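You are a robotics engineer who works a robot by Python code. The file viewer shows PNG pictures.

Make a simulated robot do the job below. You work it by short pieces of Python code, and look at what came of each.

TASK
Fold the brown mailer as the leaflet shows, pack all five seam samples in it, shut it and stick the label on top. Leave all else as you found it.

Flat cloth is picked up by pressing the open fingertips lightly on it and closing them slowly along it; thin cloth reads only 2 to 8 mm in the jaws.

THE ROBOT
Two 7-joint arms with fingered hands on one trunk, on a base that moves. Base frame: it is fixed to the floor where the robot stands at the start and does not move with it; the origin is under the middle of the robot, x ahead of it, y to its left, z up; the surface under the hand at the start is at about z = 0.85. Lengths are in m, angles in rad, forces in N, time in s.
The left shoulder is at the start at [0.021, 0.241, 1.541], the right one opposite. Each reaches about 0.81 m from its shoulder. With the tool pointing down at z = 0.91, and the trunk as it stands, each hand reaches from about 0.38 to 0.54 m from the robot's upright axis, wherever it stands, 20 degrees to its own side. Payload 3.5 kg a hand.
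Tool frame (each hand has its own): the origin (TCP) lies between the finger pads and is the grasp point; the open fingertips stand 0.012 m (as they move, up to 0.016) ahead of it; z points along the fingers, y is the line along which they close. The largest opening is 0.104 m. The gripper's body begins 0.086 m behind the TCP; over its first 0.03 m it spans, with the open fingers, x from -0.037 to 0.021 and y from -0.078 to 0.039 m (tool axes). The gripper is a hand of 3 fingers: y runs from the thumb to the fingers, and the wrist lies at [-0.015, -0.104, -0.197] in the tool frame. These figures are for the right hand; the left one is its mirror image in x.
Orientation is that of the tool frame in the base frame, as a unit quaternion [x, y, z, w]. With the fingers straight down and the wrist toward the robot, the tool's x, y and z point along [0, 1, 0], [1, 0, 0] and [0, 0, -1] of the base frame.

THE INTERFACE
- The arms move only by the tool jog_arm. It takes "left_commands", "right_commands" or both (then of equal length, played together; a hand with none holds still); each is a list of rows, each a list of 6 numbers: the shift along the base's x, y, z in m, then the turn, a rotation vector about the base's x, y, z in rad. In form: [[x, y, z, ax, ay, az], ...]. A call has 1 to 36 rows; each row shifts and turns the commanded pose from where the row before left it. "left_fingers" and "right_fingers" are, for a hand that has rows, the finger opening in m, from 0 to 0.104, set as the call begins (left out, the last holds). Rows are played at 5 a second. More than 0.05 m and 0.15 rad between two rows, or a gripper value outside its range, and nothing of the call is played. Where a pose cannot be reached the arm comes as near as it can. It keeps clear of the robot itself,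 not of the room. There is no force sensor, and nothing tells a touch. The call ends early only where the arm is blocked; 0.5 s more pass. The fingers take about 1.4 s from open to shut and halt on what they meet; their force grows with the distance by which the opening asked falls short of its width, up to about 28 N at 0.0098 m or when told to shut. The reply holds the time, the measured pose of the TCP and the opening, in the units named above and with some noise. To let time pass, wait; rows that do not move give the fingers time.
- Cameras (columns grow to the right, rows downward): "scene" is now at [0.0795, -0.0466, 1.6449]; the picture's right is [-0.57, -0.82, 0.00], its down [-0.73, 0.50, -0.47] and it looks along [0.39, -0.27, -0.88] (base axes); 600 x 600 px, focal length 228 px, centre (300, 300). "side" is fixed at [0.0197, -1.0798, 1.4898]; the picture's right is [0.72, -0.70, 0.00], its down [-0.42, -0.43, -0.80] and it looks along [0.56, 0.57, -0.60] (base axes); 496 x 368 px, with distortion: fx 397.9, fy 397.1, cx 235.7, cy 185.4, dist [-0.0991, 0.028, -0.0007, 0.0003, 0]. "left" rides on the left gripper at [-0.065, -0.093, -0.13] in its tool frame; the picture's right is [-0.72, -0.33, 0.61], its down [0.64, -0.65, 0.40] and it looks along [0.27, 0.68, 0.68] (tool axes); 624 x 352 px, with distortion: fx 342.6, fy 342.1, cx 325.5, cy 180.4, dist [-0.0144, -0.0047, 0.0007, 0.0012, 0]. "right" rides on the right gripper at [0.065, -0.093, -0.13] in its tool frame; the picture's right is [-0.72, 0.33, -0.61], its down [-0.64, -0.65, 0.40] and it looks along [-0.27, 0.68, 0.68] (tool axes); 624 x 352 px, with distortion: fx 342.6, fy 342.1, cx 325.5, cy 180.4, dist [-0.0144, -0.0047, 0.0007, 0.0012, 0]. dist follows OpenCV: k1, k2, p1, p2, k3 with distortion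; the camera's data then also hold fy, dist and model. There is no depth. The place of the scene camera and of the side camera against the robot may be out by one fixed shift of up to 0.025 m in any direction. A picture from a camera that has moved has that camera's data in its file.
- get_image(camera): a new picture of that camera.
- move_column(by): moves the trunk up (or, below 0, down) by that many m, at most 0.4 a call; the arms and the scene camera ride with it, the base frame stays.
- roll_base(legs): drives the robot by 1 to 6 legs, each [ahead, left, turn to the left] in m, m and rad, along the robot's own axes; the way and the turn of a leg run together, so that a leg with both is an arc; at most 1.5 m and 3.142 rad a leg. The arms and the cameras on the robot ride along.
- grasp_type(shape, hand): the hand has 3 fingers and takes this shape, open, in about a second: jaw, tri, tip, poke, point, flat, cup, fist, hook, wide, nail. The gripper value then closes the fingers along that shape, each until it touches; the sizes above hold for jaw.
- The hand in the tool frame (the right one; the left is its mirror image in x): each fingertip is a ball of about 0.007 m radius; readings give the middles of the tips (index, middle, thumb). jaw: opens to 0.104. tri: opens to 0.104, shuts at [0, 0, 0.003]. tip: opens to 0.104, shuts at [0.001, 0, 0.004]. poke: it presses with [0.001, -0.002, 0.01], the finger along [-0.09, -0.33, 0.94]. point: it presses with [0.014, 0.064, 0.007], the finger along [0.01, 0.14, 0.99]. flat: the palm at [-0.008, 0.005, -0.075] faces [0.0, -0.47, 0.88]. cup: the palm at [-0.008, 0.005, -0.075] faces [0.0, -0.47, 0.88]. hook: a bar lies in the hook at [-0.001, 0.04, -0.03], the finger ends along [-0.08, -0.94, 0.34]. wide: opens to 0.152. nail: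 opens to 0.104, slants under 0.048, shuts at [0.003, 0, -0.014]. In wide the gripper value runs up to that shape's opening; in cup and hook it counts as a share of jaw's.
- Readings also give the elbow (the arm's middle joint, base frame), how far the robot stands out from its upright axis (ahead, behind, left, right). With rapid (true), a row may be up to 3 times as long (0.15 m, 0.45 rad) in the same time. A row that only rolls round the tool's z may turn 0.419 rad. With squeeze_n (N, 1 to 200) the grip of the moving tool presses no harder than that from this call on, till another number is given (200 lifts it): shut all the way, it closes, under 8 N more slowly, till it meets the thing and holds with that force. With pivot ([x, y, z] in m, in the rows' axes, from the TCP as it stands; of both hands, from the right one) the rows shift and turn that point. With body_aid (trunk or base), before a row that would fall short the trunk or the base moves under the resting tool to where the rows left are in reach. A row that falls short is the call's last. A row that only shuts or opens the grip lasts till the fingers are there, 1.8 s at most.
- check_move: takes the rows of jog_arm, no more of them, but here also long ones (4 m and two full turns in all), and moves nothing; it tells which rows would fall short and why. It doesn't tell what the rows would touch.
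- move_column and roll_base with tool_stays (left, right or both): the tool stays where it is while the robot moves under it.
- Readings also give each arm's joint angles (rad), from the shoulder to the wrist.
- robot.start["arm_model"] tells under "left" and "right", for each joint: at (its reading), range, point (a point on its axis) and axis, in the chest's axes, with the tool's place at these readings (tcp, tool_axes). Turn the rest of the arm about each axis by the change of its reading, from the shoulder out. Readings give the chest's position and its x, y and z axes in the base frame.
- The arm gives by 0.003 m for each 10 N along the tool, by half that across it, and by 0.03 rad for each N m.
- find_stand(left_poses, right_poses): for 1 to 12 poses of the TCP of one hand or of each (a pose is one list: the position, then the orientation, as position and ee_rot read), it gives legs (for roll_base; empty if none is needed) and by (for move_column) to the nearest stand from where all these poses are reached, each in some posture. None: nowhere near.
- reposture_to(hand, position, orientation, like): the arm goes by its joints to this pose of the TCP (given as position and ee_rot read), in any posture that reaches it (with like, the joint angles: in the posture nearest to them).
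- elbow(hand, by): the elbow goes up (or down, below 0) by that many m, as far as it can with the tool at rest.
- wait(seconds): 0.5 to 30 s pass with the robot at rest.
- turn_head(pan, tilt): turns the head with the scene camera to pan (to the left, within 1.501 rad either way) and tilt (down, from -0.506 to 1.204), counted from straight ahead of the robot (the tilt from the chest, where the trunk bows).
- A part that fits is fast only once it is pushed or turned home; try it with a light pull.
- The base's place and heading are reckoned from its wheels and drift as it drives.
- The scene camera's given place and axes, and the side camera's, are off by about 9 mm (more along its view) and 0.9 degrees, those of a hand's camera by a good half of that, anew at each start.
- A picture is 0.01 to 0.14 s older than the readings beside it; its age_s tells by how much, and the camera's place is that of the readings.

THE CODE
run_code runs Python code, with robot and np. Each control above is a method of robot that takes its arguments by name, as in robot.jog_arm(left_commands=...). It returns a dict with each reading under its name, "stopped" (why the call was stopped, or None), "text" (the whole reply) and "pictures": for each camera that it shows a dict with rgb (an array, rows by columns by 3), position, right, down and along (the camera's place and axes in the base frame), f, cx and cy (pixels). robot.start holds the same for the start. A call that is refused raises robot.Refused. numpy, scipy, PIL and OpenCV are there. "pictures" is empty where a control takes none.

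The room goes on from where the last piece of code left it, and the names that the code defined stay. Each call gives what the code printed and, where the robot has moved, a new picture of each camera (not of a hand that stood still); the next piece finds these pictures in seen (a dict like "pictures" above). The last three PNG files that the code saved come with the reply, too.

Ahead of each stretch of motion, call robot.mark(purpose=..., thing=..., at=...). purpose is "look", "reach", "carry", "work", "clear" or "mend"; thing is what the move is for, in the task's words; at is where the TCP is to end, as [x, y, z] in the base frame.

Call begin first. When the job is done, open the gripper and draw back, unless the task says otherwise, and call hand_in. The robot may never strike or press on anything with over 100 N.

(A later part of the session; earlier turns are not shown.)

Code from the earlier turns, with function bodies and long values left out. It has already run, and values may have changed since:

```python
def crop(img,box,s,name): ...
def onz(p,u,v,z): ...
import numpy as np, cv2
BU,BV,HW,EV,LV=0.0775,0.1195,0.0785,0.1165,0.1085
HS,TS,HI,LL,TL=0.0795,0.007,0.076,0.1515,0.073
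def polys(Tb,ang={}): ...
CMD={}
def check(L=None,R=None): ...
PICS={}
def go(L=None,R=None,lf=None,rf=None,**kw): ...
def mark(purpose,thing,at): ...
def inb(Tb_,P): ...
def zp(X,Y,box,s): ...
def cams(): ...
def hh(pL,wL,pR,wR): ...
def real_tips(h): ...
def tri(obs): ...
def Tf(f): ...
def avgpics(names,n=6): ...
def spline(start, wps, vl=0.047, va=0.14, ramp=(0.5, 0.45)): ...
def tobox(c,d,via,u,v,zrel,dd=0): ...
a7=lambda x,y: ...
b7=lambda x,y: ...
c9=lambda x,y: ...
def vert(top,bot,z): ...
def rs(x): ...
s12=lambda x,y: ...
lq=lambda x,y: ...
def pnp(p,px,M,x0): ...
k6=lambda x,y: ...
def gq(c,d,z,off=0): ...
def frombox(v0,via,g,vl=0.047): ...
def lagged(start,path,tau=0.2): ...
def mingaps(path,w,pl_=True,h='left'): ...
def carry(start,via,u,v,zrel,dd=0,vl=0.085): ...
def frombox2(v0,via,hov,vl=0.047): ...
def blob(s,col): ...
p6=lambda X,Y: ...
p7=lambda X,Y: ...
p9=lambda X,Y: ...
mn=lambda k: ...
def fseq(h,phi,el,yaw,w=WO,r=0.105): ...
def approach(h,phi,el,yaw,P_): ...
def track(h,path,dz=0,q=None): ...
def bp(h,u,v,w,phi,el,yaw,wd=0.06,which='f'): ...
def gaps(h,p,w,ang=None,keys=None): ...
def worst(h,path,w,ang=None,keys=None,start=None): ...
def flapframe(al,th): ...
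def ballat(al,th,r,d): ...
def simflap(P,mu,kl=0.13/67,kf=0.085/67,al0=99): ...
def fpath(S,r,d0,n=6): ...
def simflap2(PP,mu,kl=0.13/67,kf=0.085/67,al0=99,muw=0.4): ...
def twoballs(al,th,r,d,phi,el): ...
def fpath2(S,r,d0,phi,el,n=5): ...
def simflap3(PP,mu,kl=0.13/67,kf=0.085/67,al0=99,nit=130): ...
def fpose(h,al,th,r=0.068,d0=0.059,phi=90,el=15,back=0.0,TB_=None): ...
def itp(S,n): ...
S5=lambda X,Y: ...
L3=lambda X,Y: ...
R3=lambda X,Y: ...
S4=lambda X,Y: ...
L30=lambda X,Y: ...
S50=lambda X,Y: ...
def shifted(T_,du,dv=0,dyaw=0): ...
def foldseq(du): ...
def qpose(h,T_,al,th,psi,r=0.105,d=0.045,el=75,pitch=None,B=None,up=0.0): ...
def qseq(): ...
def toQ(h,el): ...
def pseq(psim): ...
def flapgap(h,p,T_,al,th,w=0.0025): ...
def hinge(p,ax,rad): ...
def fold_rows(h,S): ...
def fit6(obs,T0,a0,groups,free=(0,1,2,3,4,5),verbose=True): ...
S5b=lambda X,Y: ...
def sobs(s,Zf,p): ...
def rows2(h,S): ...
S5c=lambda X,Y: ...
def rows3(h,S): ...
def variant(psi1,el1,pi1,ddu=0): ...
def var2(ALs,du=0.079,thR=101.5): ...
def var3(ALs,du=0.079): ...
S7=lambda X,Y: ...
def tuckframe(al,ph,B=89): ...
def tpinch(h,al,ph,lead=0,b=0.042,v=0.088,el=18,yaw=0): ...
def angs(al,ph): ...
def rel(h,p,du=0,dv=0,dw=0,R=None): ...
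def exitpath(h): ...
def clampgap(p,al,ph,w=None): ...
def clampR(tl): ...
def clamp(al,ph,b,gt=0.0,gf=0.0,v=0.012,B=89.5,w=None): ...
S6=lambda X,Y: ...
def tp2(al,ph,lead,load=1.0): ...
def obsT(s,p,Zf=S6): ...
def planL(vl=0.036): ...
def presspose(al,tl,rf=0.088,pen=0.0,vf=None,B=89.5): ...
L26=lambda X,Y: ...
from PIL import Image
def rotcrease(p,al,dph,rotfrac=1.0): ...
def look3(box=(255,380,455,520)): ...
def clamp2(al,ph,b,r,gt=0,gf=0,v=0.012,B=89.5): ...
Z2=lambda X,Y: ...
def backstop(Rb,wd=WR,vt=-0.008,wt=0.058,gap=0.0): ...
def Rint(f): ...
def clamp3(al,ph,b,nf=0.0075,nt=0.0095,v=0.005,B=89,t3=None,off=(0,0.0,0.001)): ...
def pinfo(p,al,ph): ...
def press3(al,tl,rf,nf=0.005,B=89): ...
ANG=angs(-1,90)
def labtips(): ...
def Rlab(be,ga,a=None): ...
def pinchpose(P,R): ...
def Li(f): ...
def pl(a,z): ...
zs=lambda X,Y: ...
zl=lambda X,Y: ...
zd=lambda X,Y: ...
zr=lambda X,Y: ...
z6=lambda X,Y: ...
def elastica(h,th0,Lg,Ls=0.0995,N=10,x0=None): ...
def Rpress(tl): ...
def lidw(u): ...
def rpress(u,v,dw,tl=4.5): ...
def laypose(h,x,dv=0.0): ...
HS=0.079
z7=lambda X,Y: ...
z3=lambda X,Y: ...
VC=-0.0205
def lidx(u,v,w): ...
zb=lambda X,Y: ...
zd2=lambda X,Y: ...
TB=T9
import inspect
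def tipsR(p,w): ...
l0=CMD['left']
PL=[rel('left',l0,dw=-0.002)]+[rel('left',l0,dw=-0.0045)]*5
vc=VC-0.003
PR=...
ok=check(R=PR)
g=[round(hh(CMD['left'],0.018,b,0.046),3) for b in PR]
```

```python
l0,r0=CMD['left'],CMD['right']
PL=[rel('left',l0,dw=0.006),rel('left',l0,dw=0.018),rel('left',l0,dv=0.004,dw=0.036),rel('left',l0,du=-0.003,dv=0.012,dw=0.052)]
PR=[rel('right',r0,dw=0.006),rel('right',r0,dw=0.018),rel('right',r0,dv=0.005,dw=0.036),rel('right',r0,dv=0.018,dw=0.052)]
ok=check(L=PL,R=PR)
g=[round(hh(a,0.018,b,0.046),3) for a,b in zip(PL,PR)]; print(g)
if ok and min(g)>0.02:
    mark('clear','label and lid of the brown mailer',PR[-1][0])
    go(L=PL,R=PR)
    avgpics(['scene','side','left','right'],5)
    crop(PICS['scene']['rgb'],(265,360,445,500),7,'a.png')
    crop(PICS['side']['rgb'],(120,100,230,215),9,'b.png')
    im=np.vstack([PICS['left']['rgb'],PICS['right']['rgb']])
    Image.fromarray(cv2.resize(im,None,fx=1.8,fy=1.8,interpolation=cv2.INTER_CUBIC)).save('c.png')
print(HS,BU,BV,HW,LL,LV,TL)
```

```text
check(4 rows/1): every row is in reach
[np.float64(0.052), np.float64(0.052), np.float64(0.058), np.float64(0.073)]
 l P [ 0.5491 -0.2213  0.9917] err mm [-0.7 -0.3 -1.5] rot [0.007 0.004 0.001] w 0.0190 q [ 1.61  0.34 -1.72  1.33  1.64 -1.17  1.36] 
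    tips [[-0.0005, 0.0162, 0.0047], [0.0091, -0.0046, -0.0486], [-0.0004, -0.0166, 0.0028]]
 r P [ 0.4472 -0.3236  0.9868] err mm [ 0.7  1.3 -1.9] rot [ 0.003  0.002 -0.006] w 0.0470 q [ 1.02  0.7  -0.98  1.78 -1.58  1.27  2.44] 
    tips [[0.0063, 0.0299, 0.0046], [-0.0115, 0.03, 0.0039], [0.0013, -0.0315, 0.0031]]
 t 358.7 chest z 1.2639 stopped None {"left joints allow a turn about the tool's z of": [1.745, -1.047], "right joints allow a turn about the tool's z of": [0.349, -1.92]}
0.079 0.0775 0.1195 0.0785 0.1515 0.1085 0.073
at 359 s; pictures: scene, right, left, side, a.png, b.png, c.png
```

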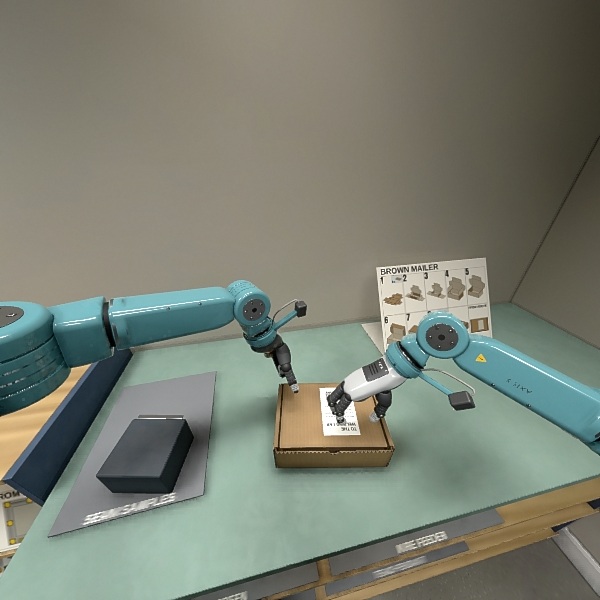

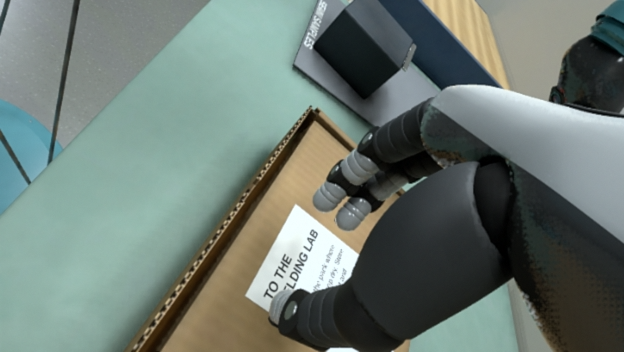

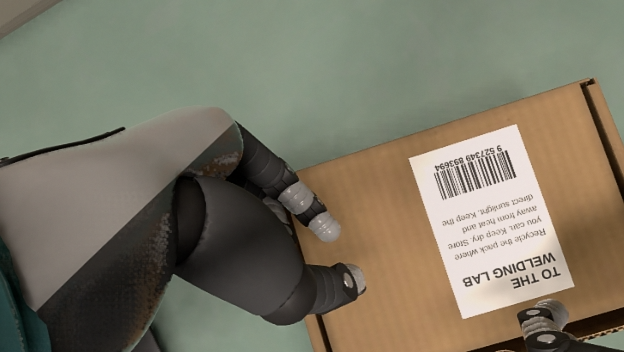

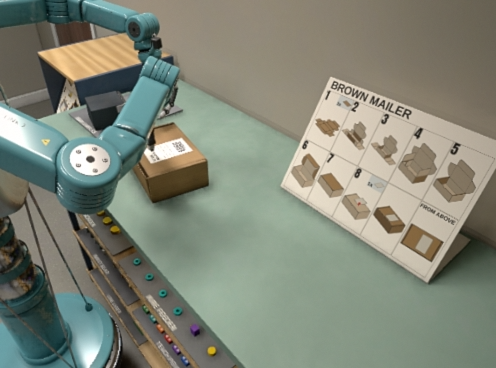

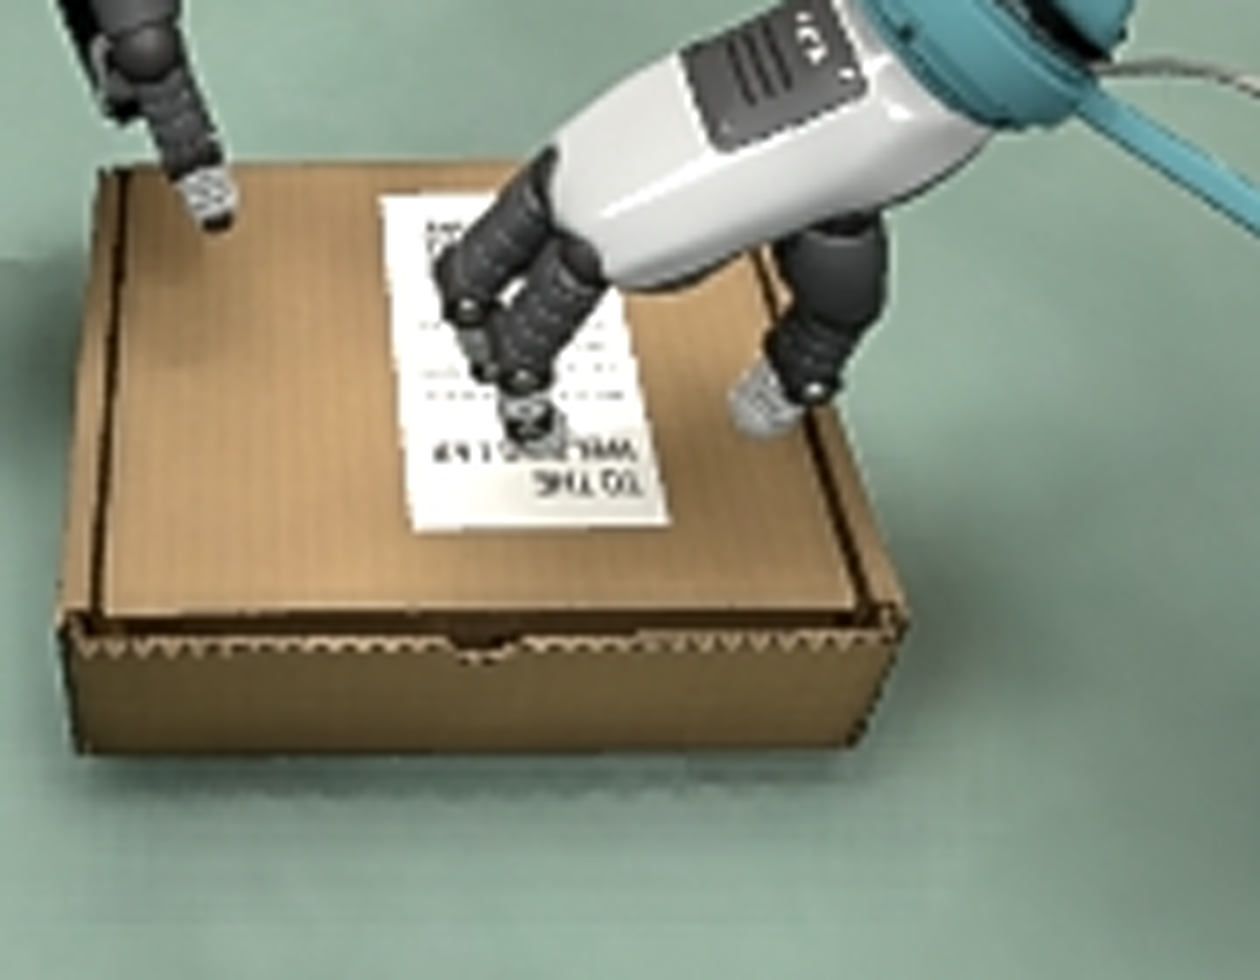

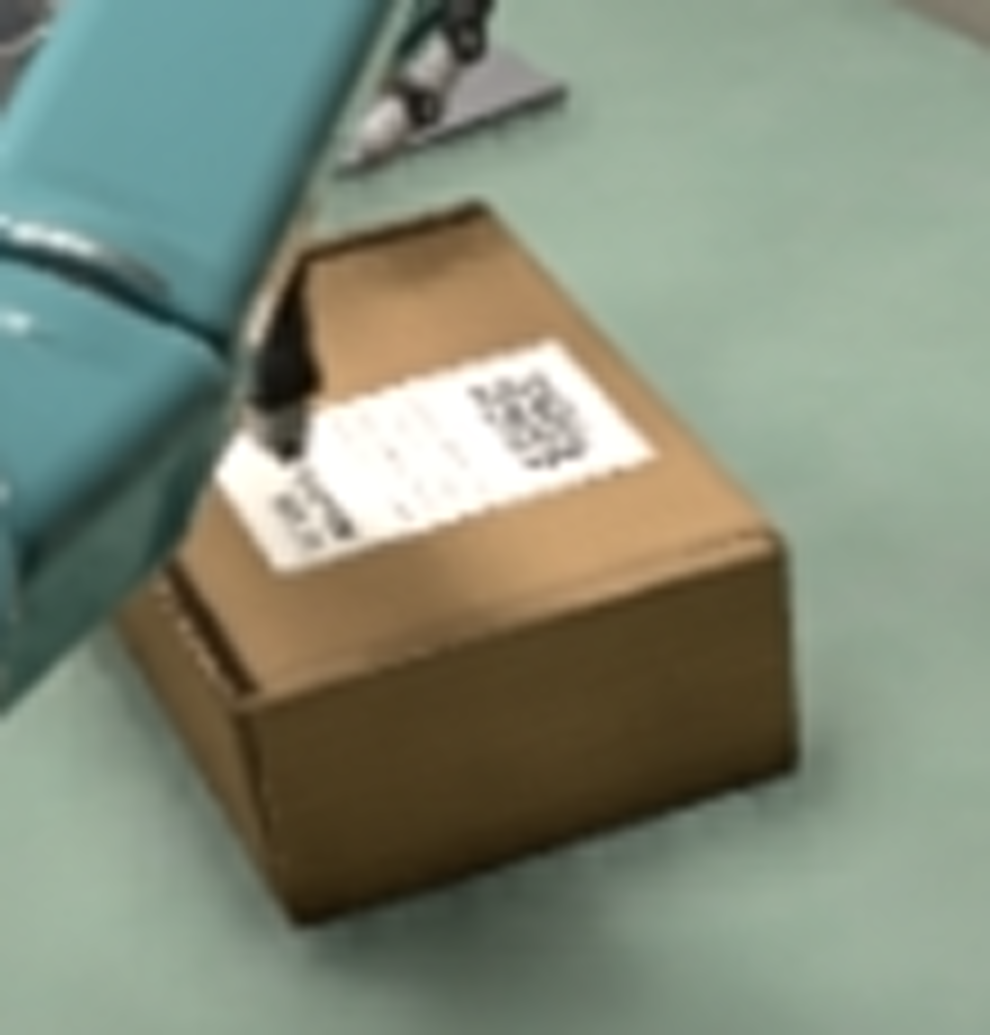

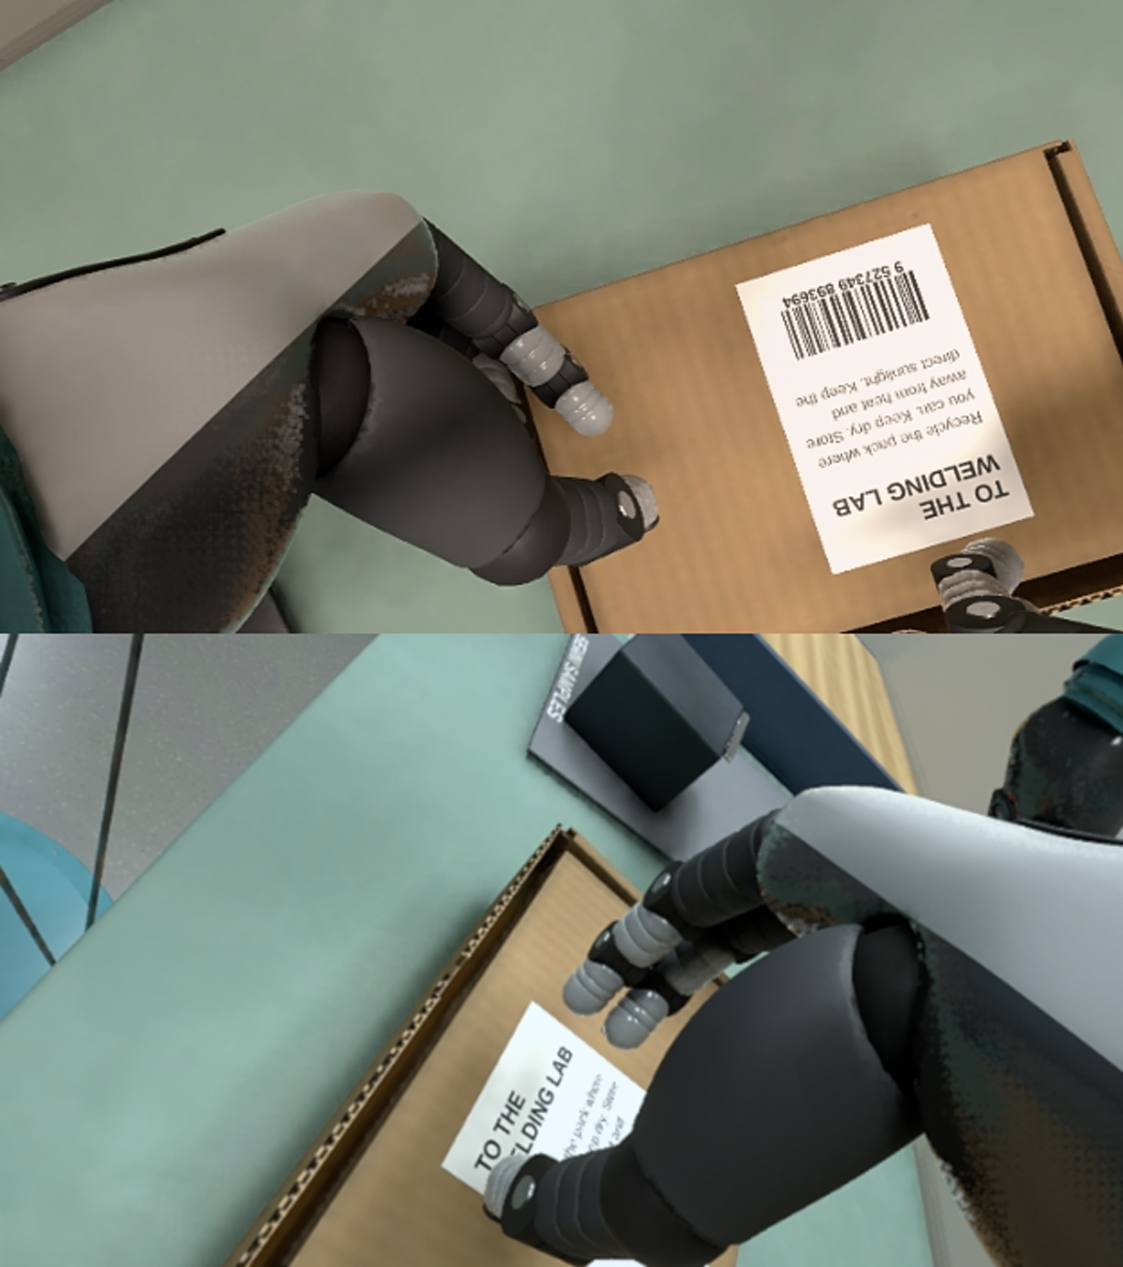

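```python
avgpics(['scene','side','left','right'],10)
crop(PICS['right']['rgb'],(110,80,380,352),4,'a.png')
crop(PICS['left']['rgb'],(440,40,624,352),4,'b.png')
crop(PICS['side']['rgb'],(128,150,175,208),18,'c.png')
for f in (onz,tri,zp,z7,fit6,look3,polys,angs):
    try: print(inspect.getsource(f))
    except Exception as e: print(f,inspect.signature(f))
print(ANG)
```

```text
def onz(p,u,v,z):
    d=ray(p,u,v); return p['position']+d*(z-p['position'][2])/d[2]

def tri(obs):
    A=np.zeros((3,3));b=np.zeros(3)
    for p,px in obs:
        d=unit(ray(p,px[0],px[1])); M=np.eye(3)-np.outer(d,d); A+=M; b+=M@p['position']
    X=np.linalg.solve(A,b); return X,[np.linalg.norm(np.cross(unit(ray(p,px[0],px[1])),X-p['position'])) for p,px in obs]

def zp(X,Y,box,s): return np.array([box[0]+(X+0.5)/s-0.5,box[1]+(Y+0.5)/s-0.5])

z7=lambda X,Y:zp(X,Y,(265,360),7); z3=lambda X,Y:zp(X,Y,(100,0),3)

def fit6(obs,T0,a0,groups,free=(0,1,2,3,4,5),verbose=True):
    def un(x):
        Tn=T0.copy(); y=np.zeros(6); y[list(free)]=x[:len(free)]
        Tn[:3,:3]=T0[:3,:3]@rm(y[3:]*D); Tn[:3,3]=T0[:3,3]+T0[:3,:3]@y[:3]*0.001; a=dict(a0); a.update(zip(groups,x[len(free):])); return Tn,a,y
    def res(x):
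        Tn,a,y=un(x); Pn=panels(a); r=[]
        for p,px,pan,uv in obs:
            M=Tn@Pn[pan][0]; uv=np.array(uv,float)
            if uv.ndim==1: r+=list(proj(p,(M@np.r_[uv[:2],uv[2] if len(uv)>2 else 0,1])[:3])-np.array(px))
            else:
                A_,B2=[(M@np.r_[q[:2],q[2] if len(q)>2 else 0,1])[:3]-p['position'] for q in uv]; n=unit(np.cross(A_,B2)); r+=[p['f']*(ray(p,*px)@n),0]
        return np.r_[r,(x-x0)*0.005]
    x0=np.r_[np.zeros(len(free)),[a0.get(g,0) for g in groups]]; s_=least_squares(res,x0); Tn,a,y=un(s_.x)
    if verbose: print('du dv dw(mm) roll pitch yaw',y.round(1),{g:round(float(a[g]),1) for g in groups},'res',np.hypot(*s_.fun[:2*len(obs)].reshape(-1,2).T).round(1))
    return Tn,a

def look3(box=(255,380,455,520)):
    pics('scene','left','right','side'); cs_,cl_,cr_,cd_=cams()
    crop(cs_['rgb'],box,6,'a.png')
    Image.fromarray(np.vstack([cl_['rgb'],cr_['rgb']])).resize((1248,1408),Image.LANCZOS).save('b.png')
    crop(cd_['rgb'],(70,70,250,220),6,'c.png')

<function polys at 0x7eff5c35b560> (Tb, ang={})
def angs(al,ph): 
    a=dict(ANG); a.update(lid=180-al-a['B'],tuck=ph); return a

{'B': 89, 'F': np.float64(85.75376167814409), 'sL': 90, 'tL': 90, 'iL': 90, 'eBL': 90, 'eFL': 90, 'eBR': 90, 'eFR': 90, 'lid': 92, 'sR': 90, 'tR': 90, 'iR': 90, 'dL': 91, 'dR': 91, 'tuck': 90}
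at 359 s; pictures: a.png, b.png, c.png
```

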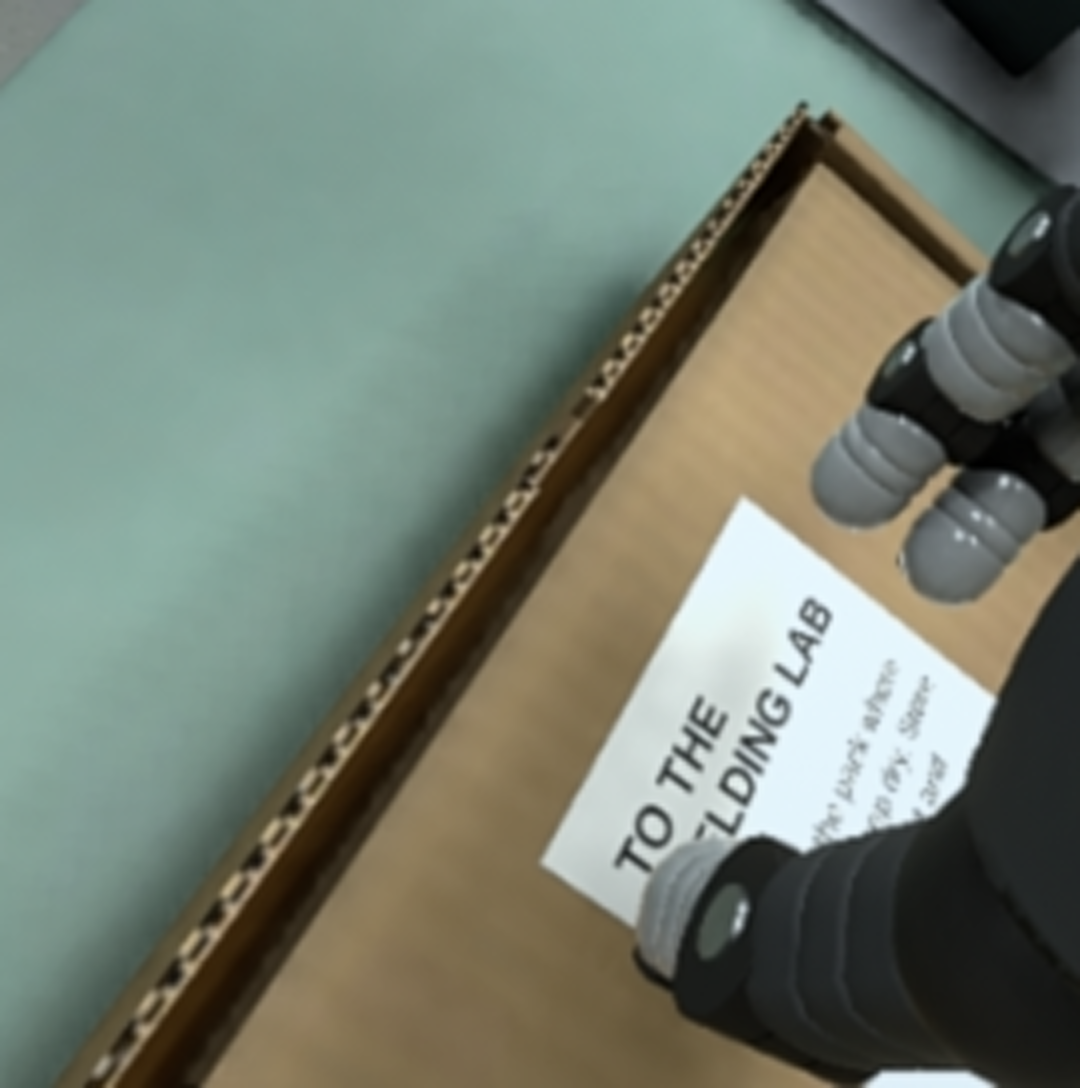

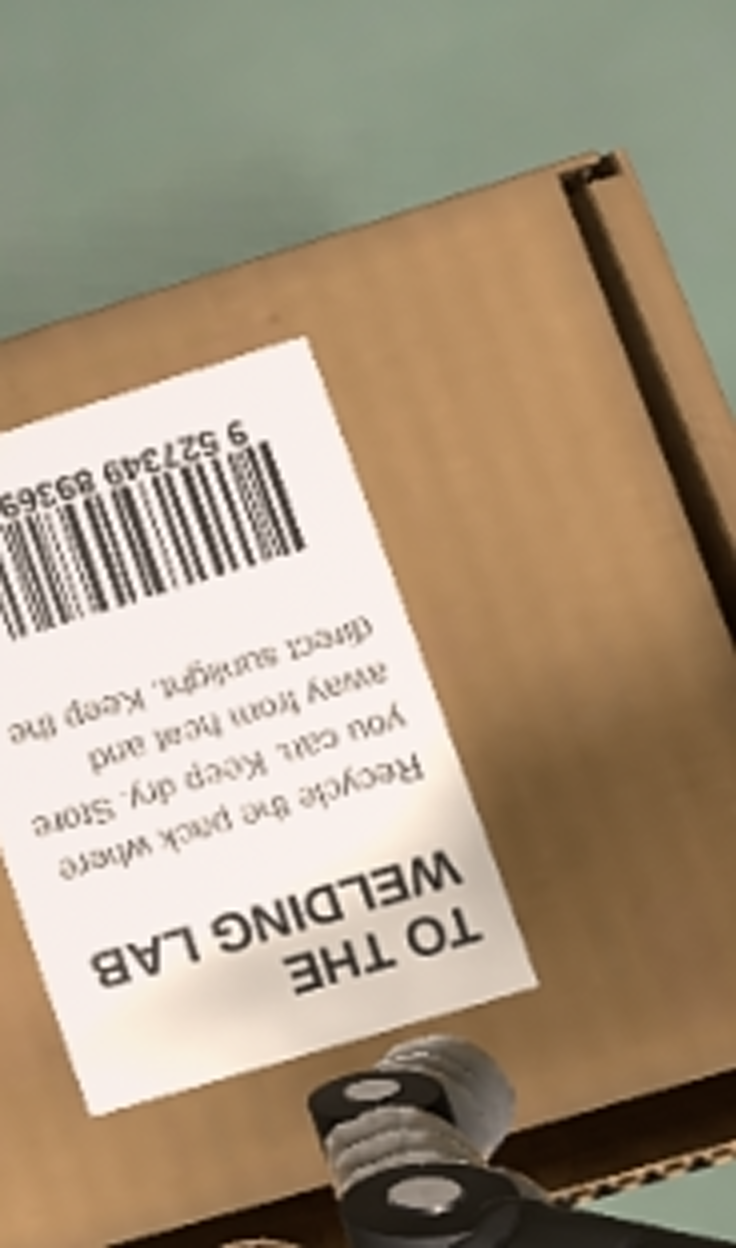

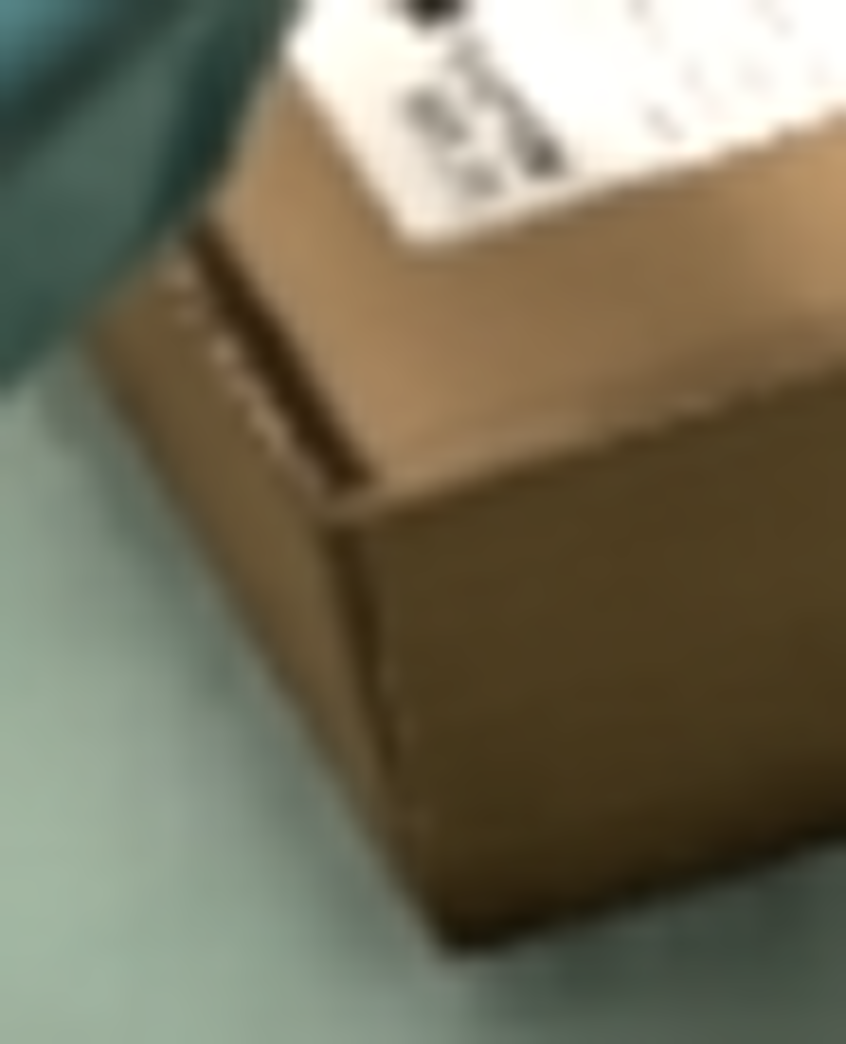

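```python
cs,cl,cr,cd=cams()
zr=lambda X,Y:zp(X,Y,(110,80),4); zl=lambda X,Y:zp(X,Y,(440,40),4); zs=lambda X,Y:zp(X,Y,(120,100),9)
P_={
'lidFL':[(cr,zr(818,163)),(cs,z7(105,615))],
'frontTL':[(cr,zr(803,105)),(cs,z7(78,645))],
'sideFL':[(cr,zr(832,112)),(cs,z7(58,615))],
'labNL':[(cr,zr(743,495)),(cs,z7(414,529)),(cl,zl(90,1117))],
'labNR':[(cr,zr(540,862)),(cs,z7(670,523)),(cl,zl(539,985)),(cd,zs(282,576))],
'labFR':[(cl,zl(306,336)),(cd,zs(660,455))],
'sideBR':[(cl,zl(625,149)),(cd,zs(790,543))],
'lidBR':[(cl,zl(560,175)),(cd,zs(762,530))],
}
for k,o in P_.items():
    X,r=tri(o); print(k,inb(TB,X).round(4),np.round(r,4))
# gap widths as seen by single cameras on the top plane
zt=0.8525+0.078
print('right cam: lid corner',inb(TB,onz(cr,*zr(818,163),zt)).round(4),'front wall',inb(TB,onz(cr,*zr(808,112),zt)).round(4),'side',inb(TB,onz(cr,*zr(832,112),zt)).round(4))
print('left cam: lid edge',inb(TB,onz(cl,*zl(700,1078),zt)).round(4),'front wall inner',inb(TB,onz(cl,*zl(720,1148),zt)).round(4),'outer',inb(TB,onz(cl,*zl(722,1166),zt)).round(4),'lid back',inb(TB,onz(cl,*zl(560,165),zt)).round(4),'side back',inb(TB,onz(cl,*zl(625,149),zt)).round(4))
crop(PICS['scene']['rgb'],(370,250,500,365),9,'a.png')
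crop(PICS['side']['rgb'],(275,70,496,290),5,'b.png')
```

```text
lidFL [-0.0656  0.1138  0.0737] [0.0007 0.0007]
frontTL [-0.0759  0.1206  0.078 ] [0.0002 0.0002]
sideFL [-0.0688  0.1266  0.0783] [0.0006 0.0006]
labNL [-0.0456  0.0229  0.0755] [0.0007 0.0009 0.0008]
labNR [-0.0471 -0.0539  0.0731] [0.0017 0.002  0.0014 0.0022]
labFR [ 0.0671 -0.0563  0.0754] [0.0014 0.0014]
sideBR [ 0.0794 -0.1176  0.0749] [0.001 0.001]
lidBR [ 0.0776 -0.106   0.074 ] [0.0003 0.0003]
right cam: lid corner [-0.0658  0.1086  0.078 ] front wall [-0.0739  0.1201  0.078 ] side [-0.0693  0.1265  0.078 ]
left cam: lid edge [-0.0672 -0.0685  0.078 ] front wall inner [-0.0783 -0.0674  0.078 ] outer [-0.081  -0.0667  0.078 ] lid back [ 0.079 -0.104  0.078] side back [ 0.078  -0.1149  0.078 ]
at 359 s; pictures: a.png, b.png
```

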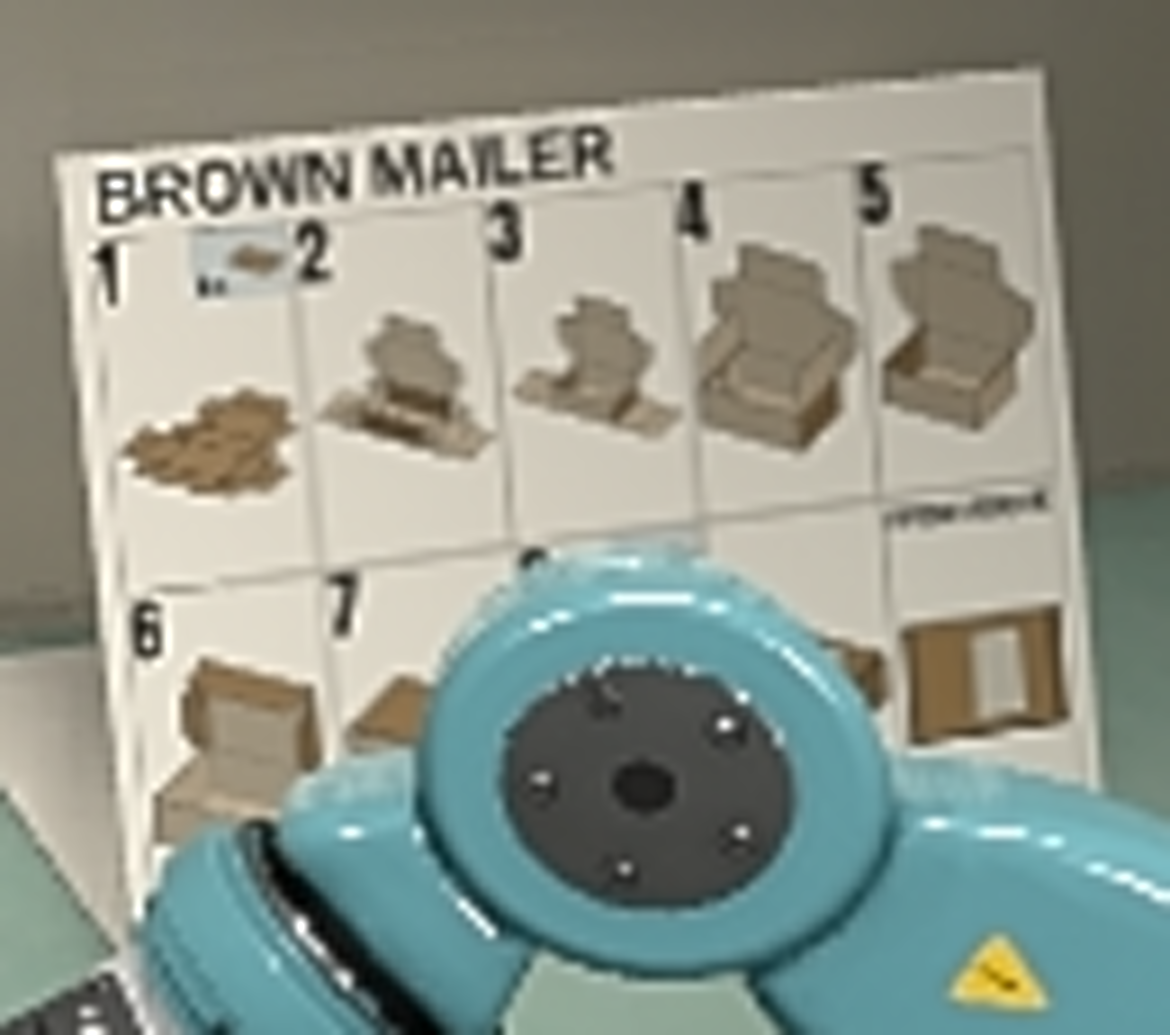

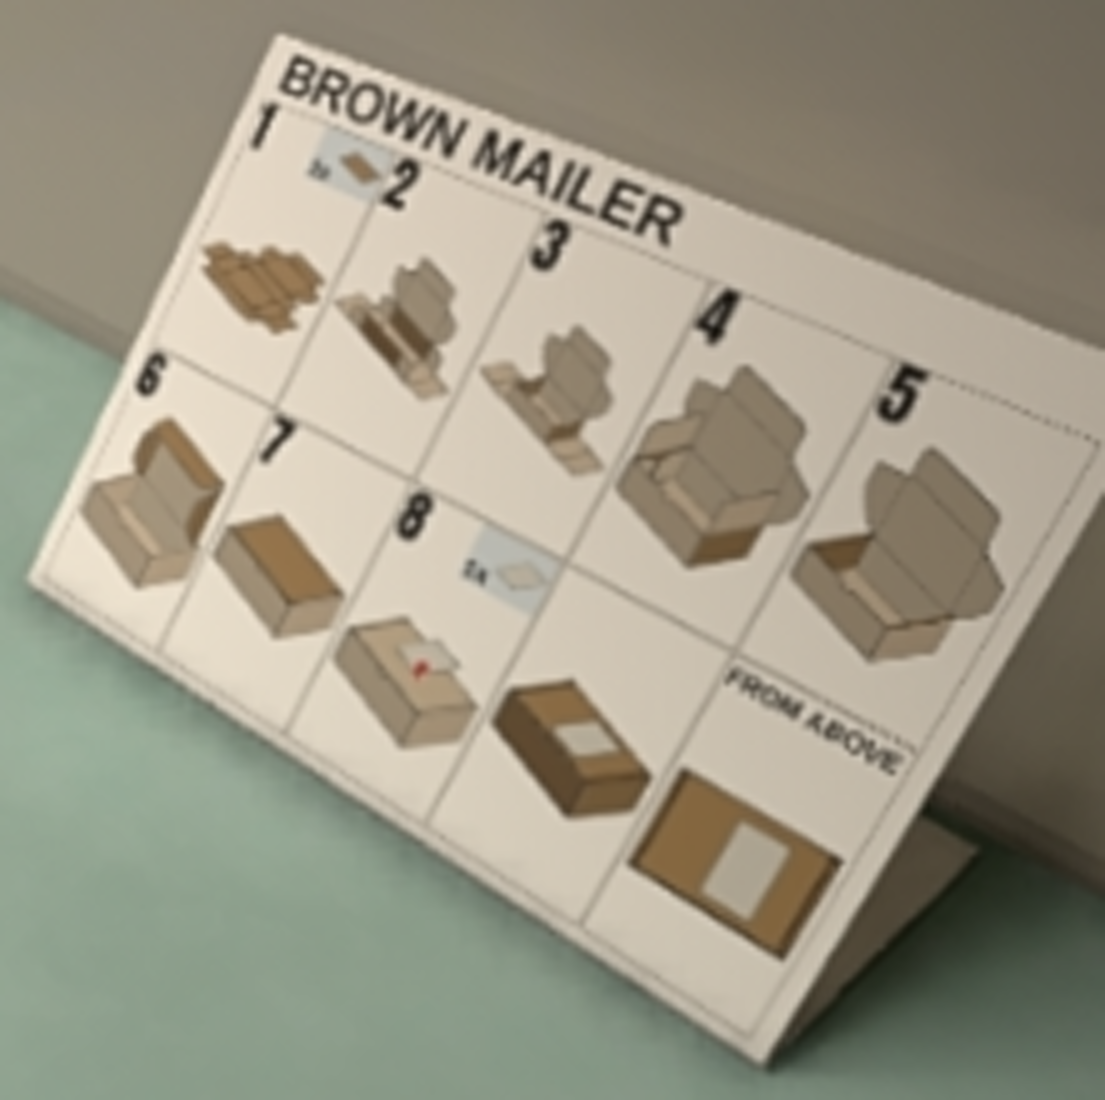

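```python
l0,r0=CMD['left'],CMD['right']
PL=spline(l0,[rel('left',l0,du=-0.015,dv=0.03,dw=0.035),rel('left',l0,du=-0.07,dv=0.13,dw=0.085)],vl=0.04)
PR=spline(r0,[rel('right',r0,du=-0.002,dv=0.035,dw=0.025),rel('right',r0,du=-0.01,dv=0.15,dw=0.06)],vl=0.04)
n=max(len(PL),len(PR)); PL+= [PL[-1]]*(n-len(PL)); PR+=[PR[-1]]*(n-len(PR))
for h,P in (('left',PL),('right',PR)):
    Q,e,m=track(h,P); print(h,P[-1][0].round(3),round(e,4),m.round(2),worst(h,P,0.09))
ok=check(L=PL,R=PR)
print([round(hh(a,0.09,b,0.09),3) for a,b in zip(PL,PR)])
```

```text
left [ 0.514 -0.078  1.078] 0.0 [1.41 0.79 1.   0.66 1.31 0.35 1.59] {'B': 24, 'lid': 19, 'sL': 25, 'tL': 21, 'iL': 21, 'dL': 20}
right [ 0.4   -0.468  1.049] 0.0 [1.91 1.14 1.6  0.7  1.33 0.55 0.58] {}
check(6 rows/1): every row is in reach
[np.float64(0.068), np.float64(0.114), np.float64(0.176), np.float64(0.241), np.float64(0.294), np.float64(0.325)]
at 359 s; pictures: scene, side
```

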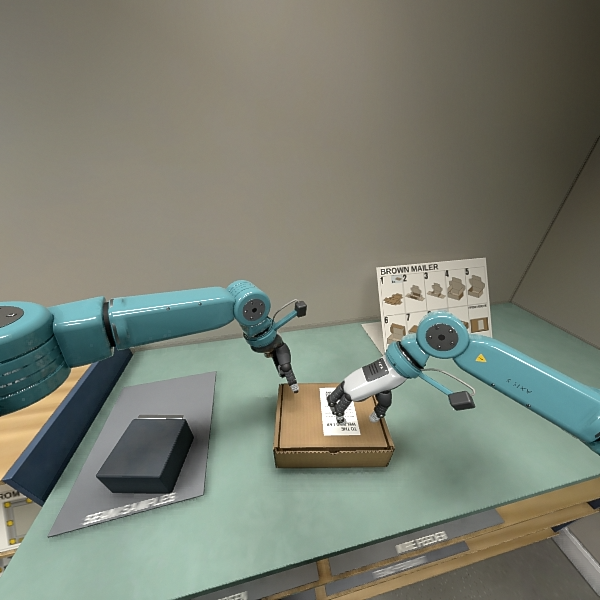

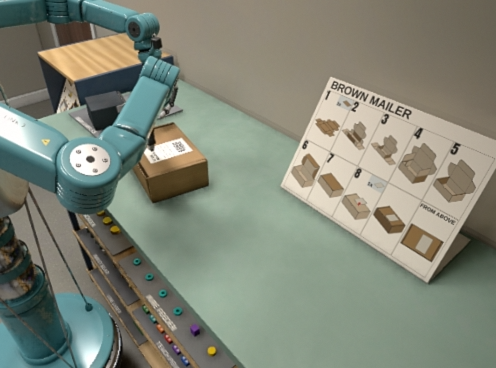

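```python
mark('clear','the finished mailer',PR[-1][0])
go(L=PL,R=PR,lf=0.09,rf=0.09)
avgpics(['scene','side','left','right'],8)
crop(PICS['scene']['rgb'],(255,360,415,485),7,'a.png')
crop(PICS['side']['rgb'],(110,100,230,215),9,'b.png')
s0=robot.start['pictures']['side']['rgb']
Image.fromarray(cv2.resize(np.vstack([s0,PICS['side']['rgb']]),None,fx=2,fy=2,interpolation=cv2.INTER_CUBIC)).save('c.png')
```

```text
l P [ 0.5123 -0.0781  1.077 ] err mm [-1.3 -0.3 -1.2] rot [ 0.007  0.005 -0.001] w 0.0918 q [ 1.77  0.84 -1.65  1.85  1.71 -1.32  1.38] 
    tips [[0.0005, 0.0521, 0.0039], [0.0091, -0.0046, -0.0486], [0.0002, -0.0535, 0.0024]]
 r P [ 0.3997 -0.4678  1.0461] err mm [-0.5  0.1 -2.6] rot [ 0.003  0.002 -0.006] w 0.0893 q [ 1.02  1.04 -0.8   1.76 -1.27  1.44  2.16] 
    tips [[0.0061, 0.0521, 0.0037], [-0.0106, 0.0524, 0.0039], [0.0002, -0.0529, 0.0019]]
 t 360.8 chest z 1.2673 stopped None {"left joints allow a turn about the tool's z of": [2.618, -1.92], "right joints allow a turn about the tool's z of": [0.698, -5.411]}
at 361 s; pictures: scene, right, left, side, a.png, b.png, c.png
```

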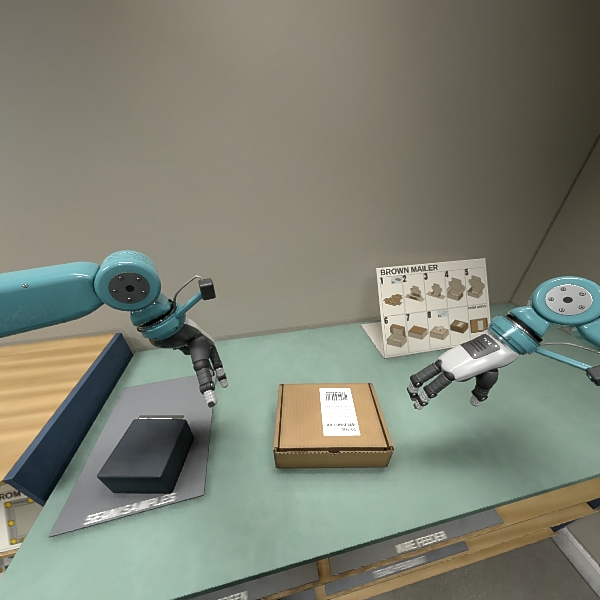

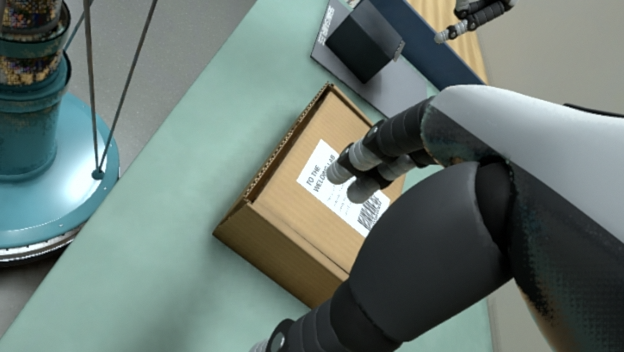

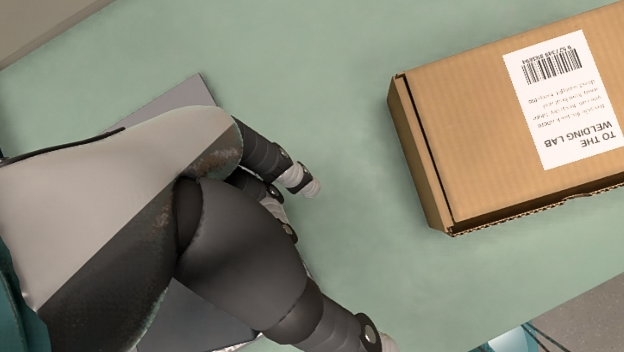

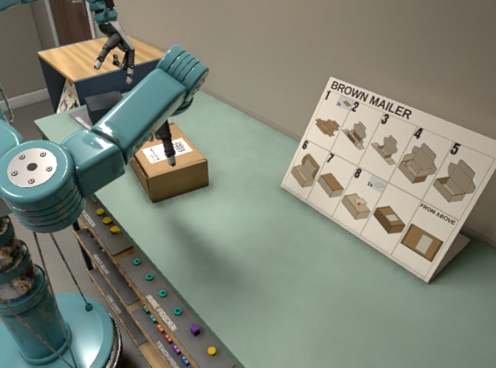

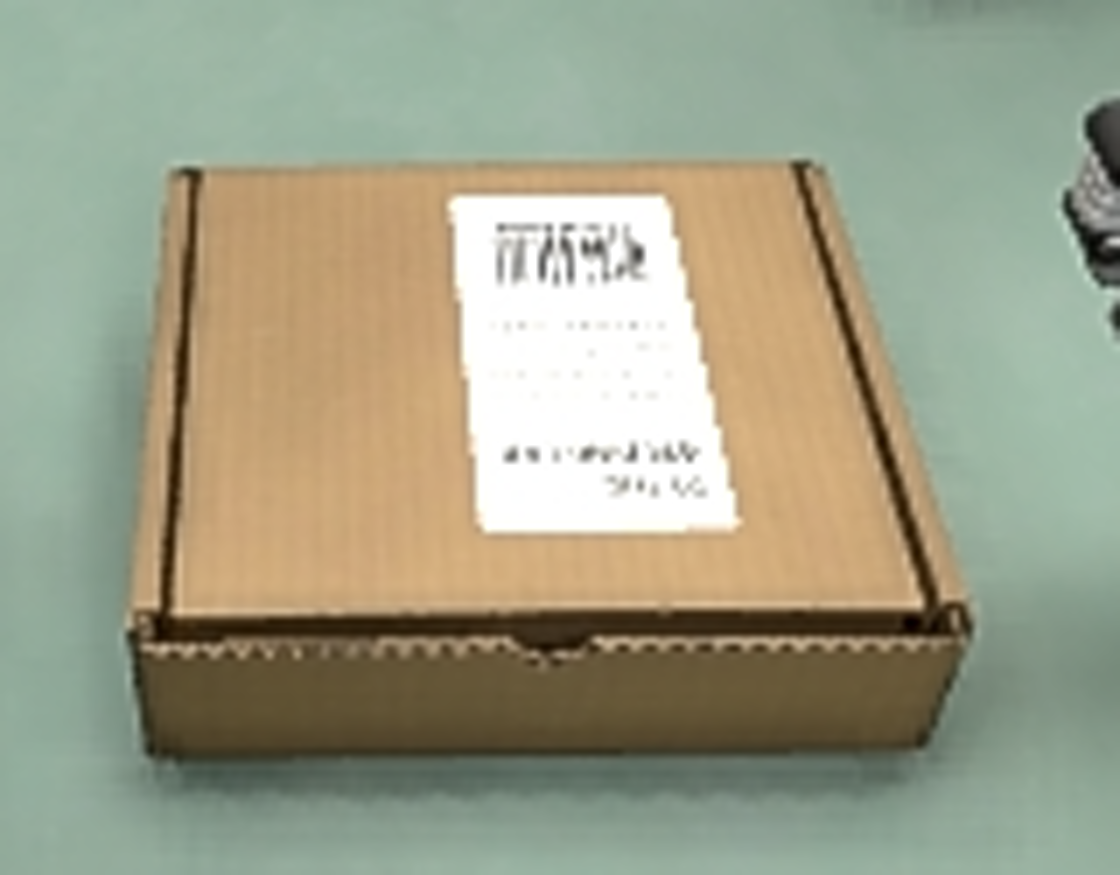

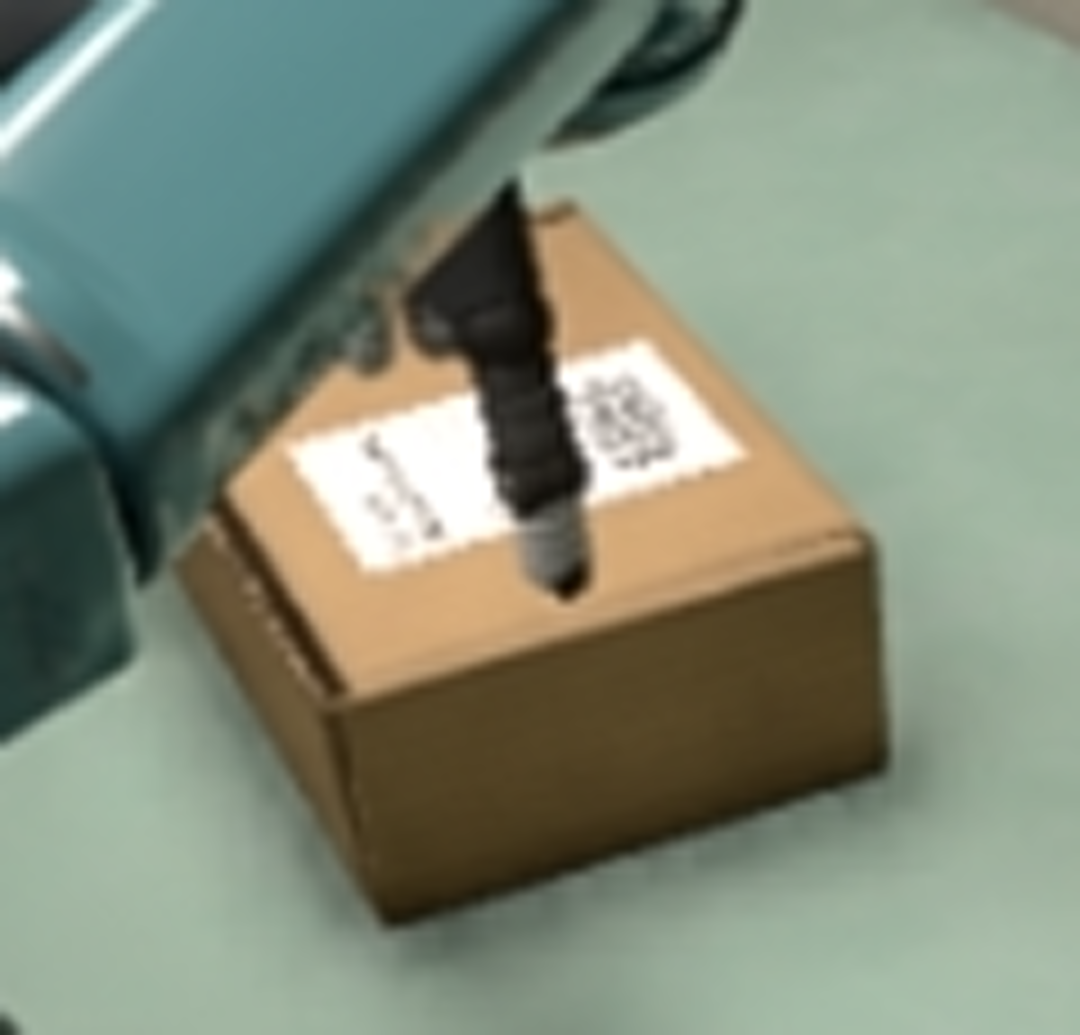

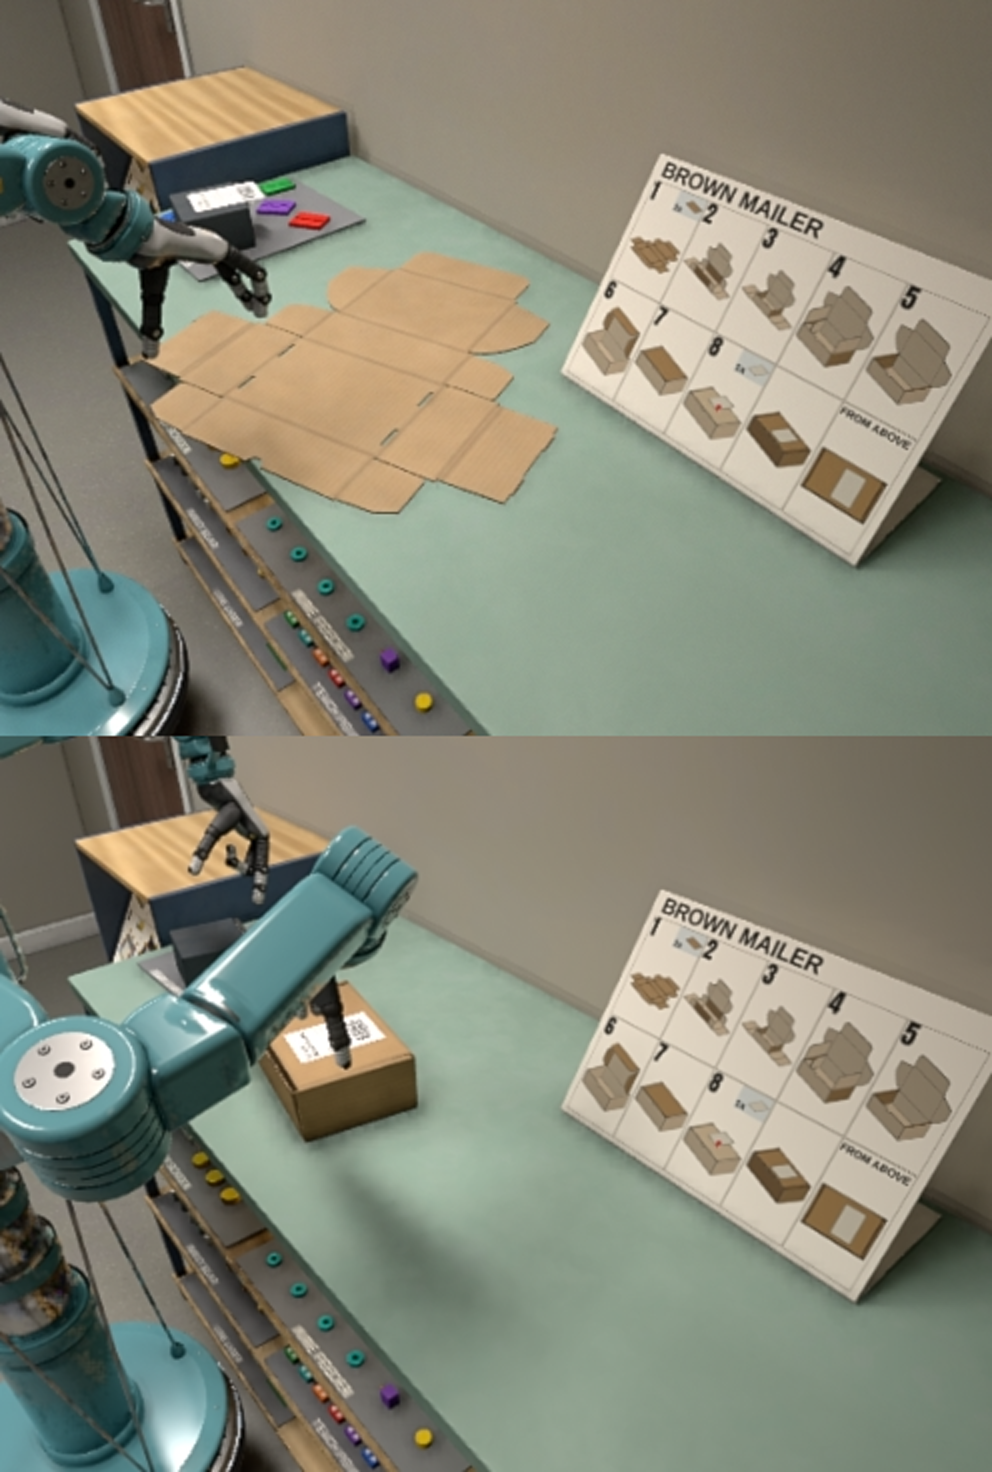

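```python
before={c:PICS[c]['rgb'].copy() for c in ('scene','left')}
r=robot.wait(seconds=4)
avgpics(['scene','left','right'],8)
a=before['left'][0:250,380:624].astype(float); b=PICS['left']['rgb'][0:250,380:624].astype(float)
print('shift px',cv2.phaseCorrelate(a.mean(2),b.mean(2)),'mean diff',np.abs(a-b).mean())
Image.fromarray(cv2.resize(np.hstack([a,b]).astype(np.uint8),None,fx=3,fy=3,interpolation=cv2.INTER_CUBIC)).save('a.png')
crop(PICS['right']['rgb'],(200,70,420,320),4,'b.png')
```

```text
shift px ((0.05415685623690081, 0.08520227535912284), 0.9706042194022598) mean diff 2.138502732240437
at 365 s; pictures: scene, side, a.png, b.png
```

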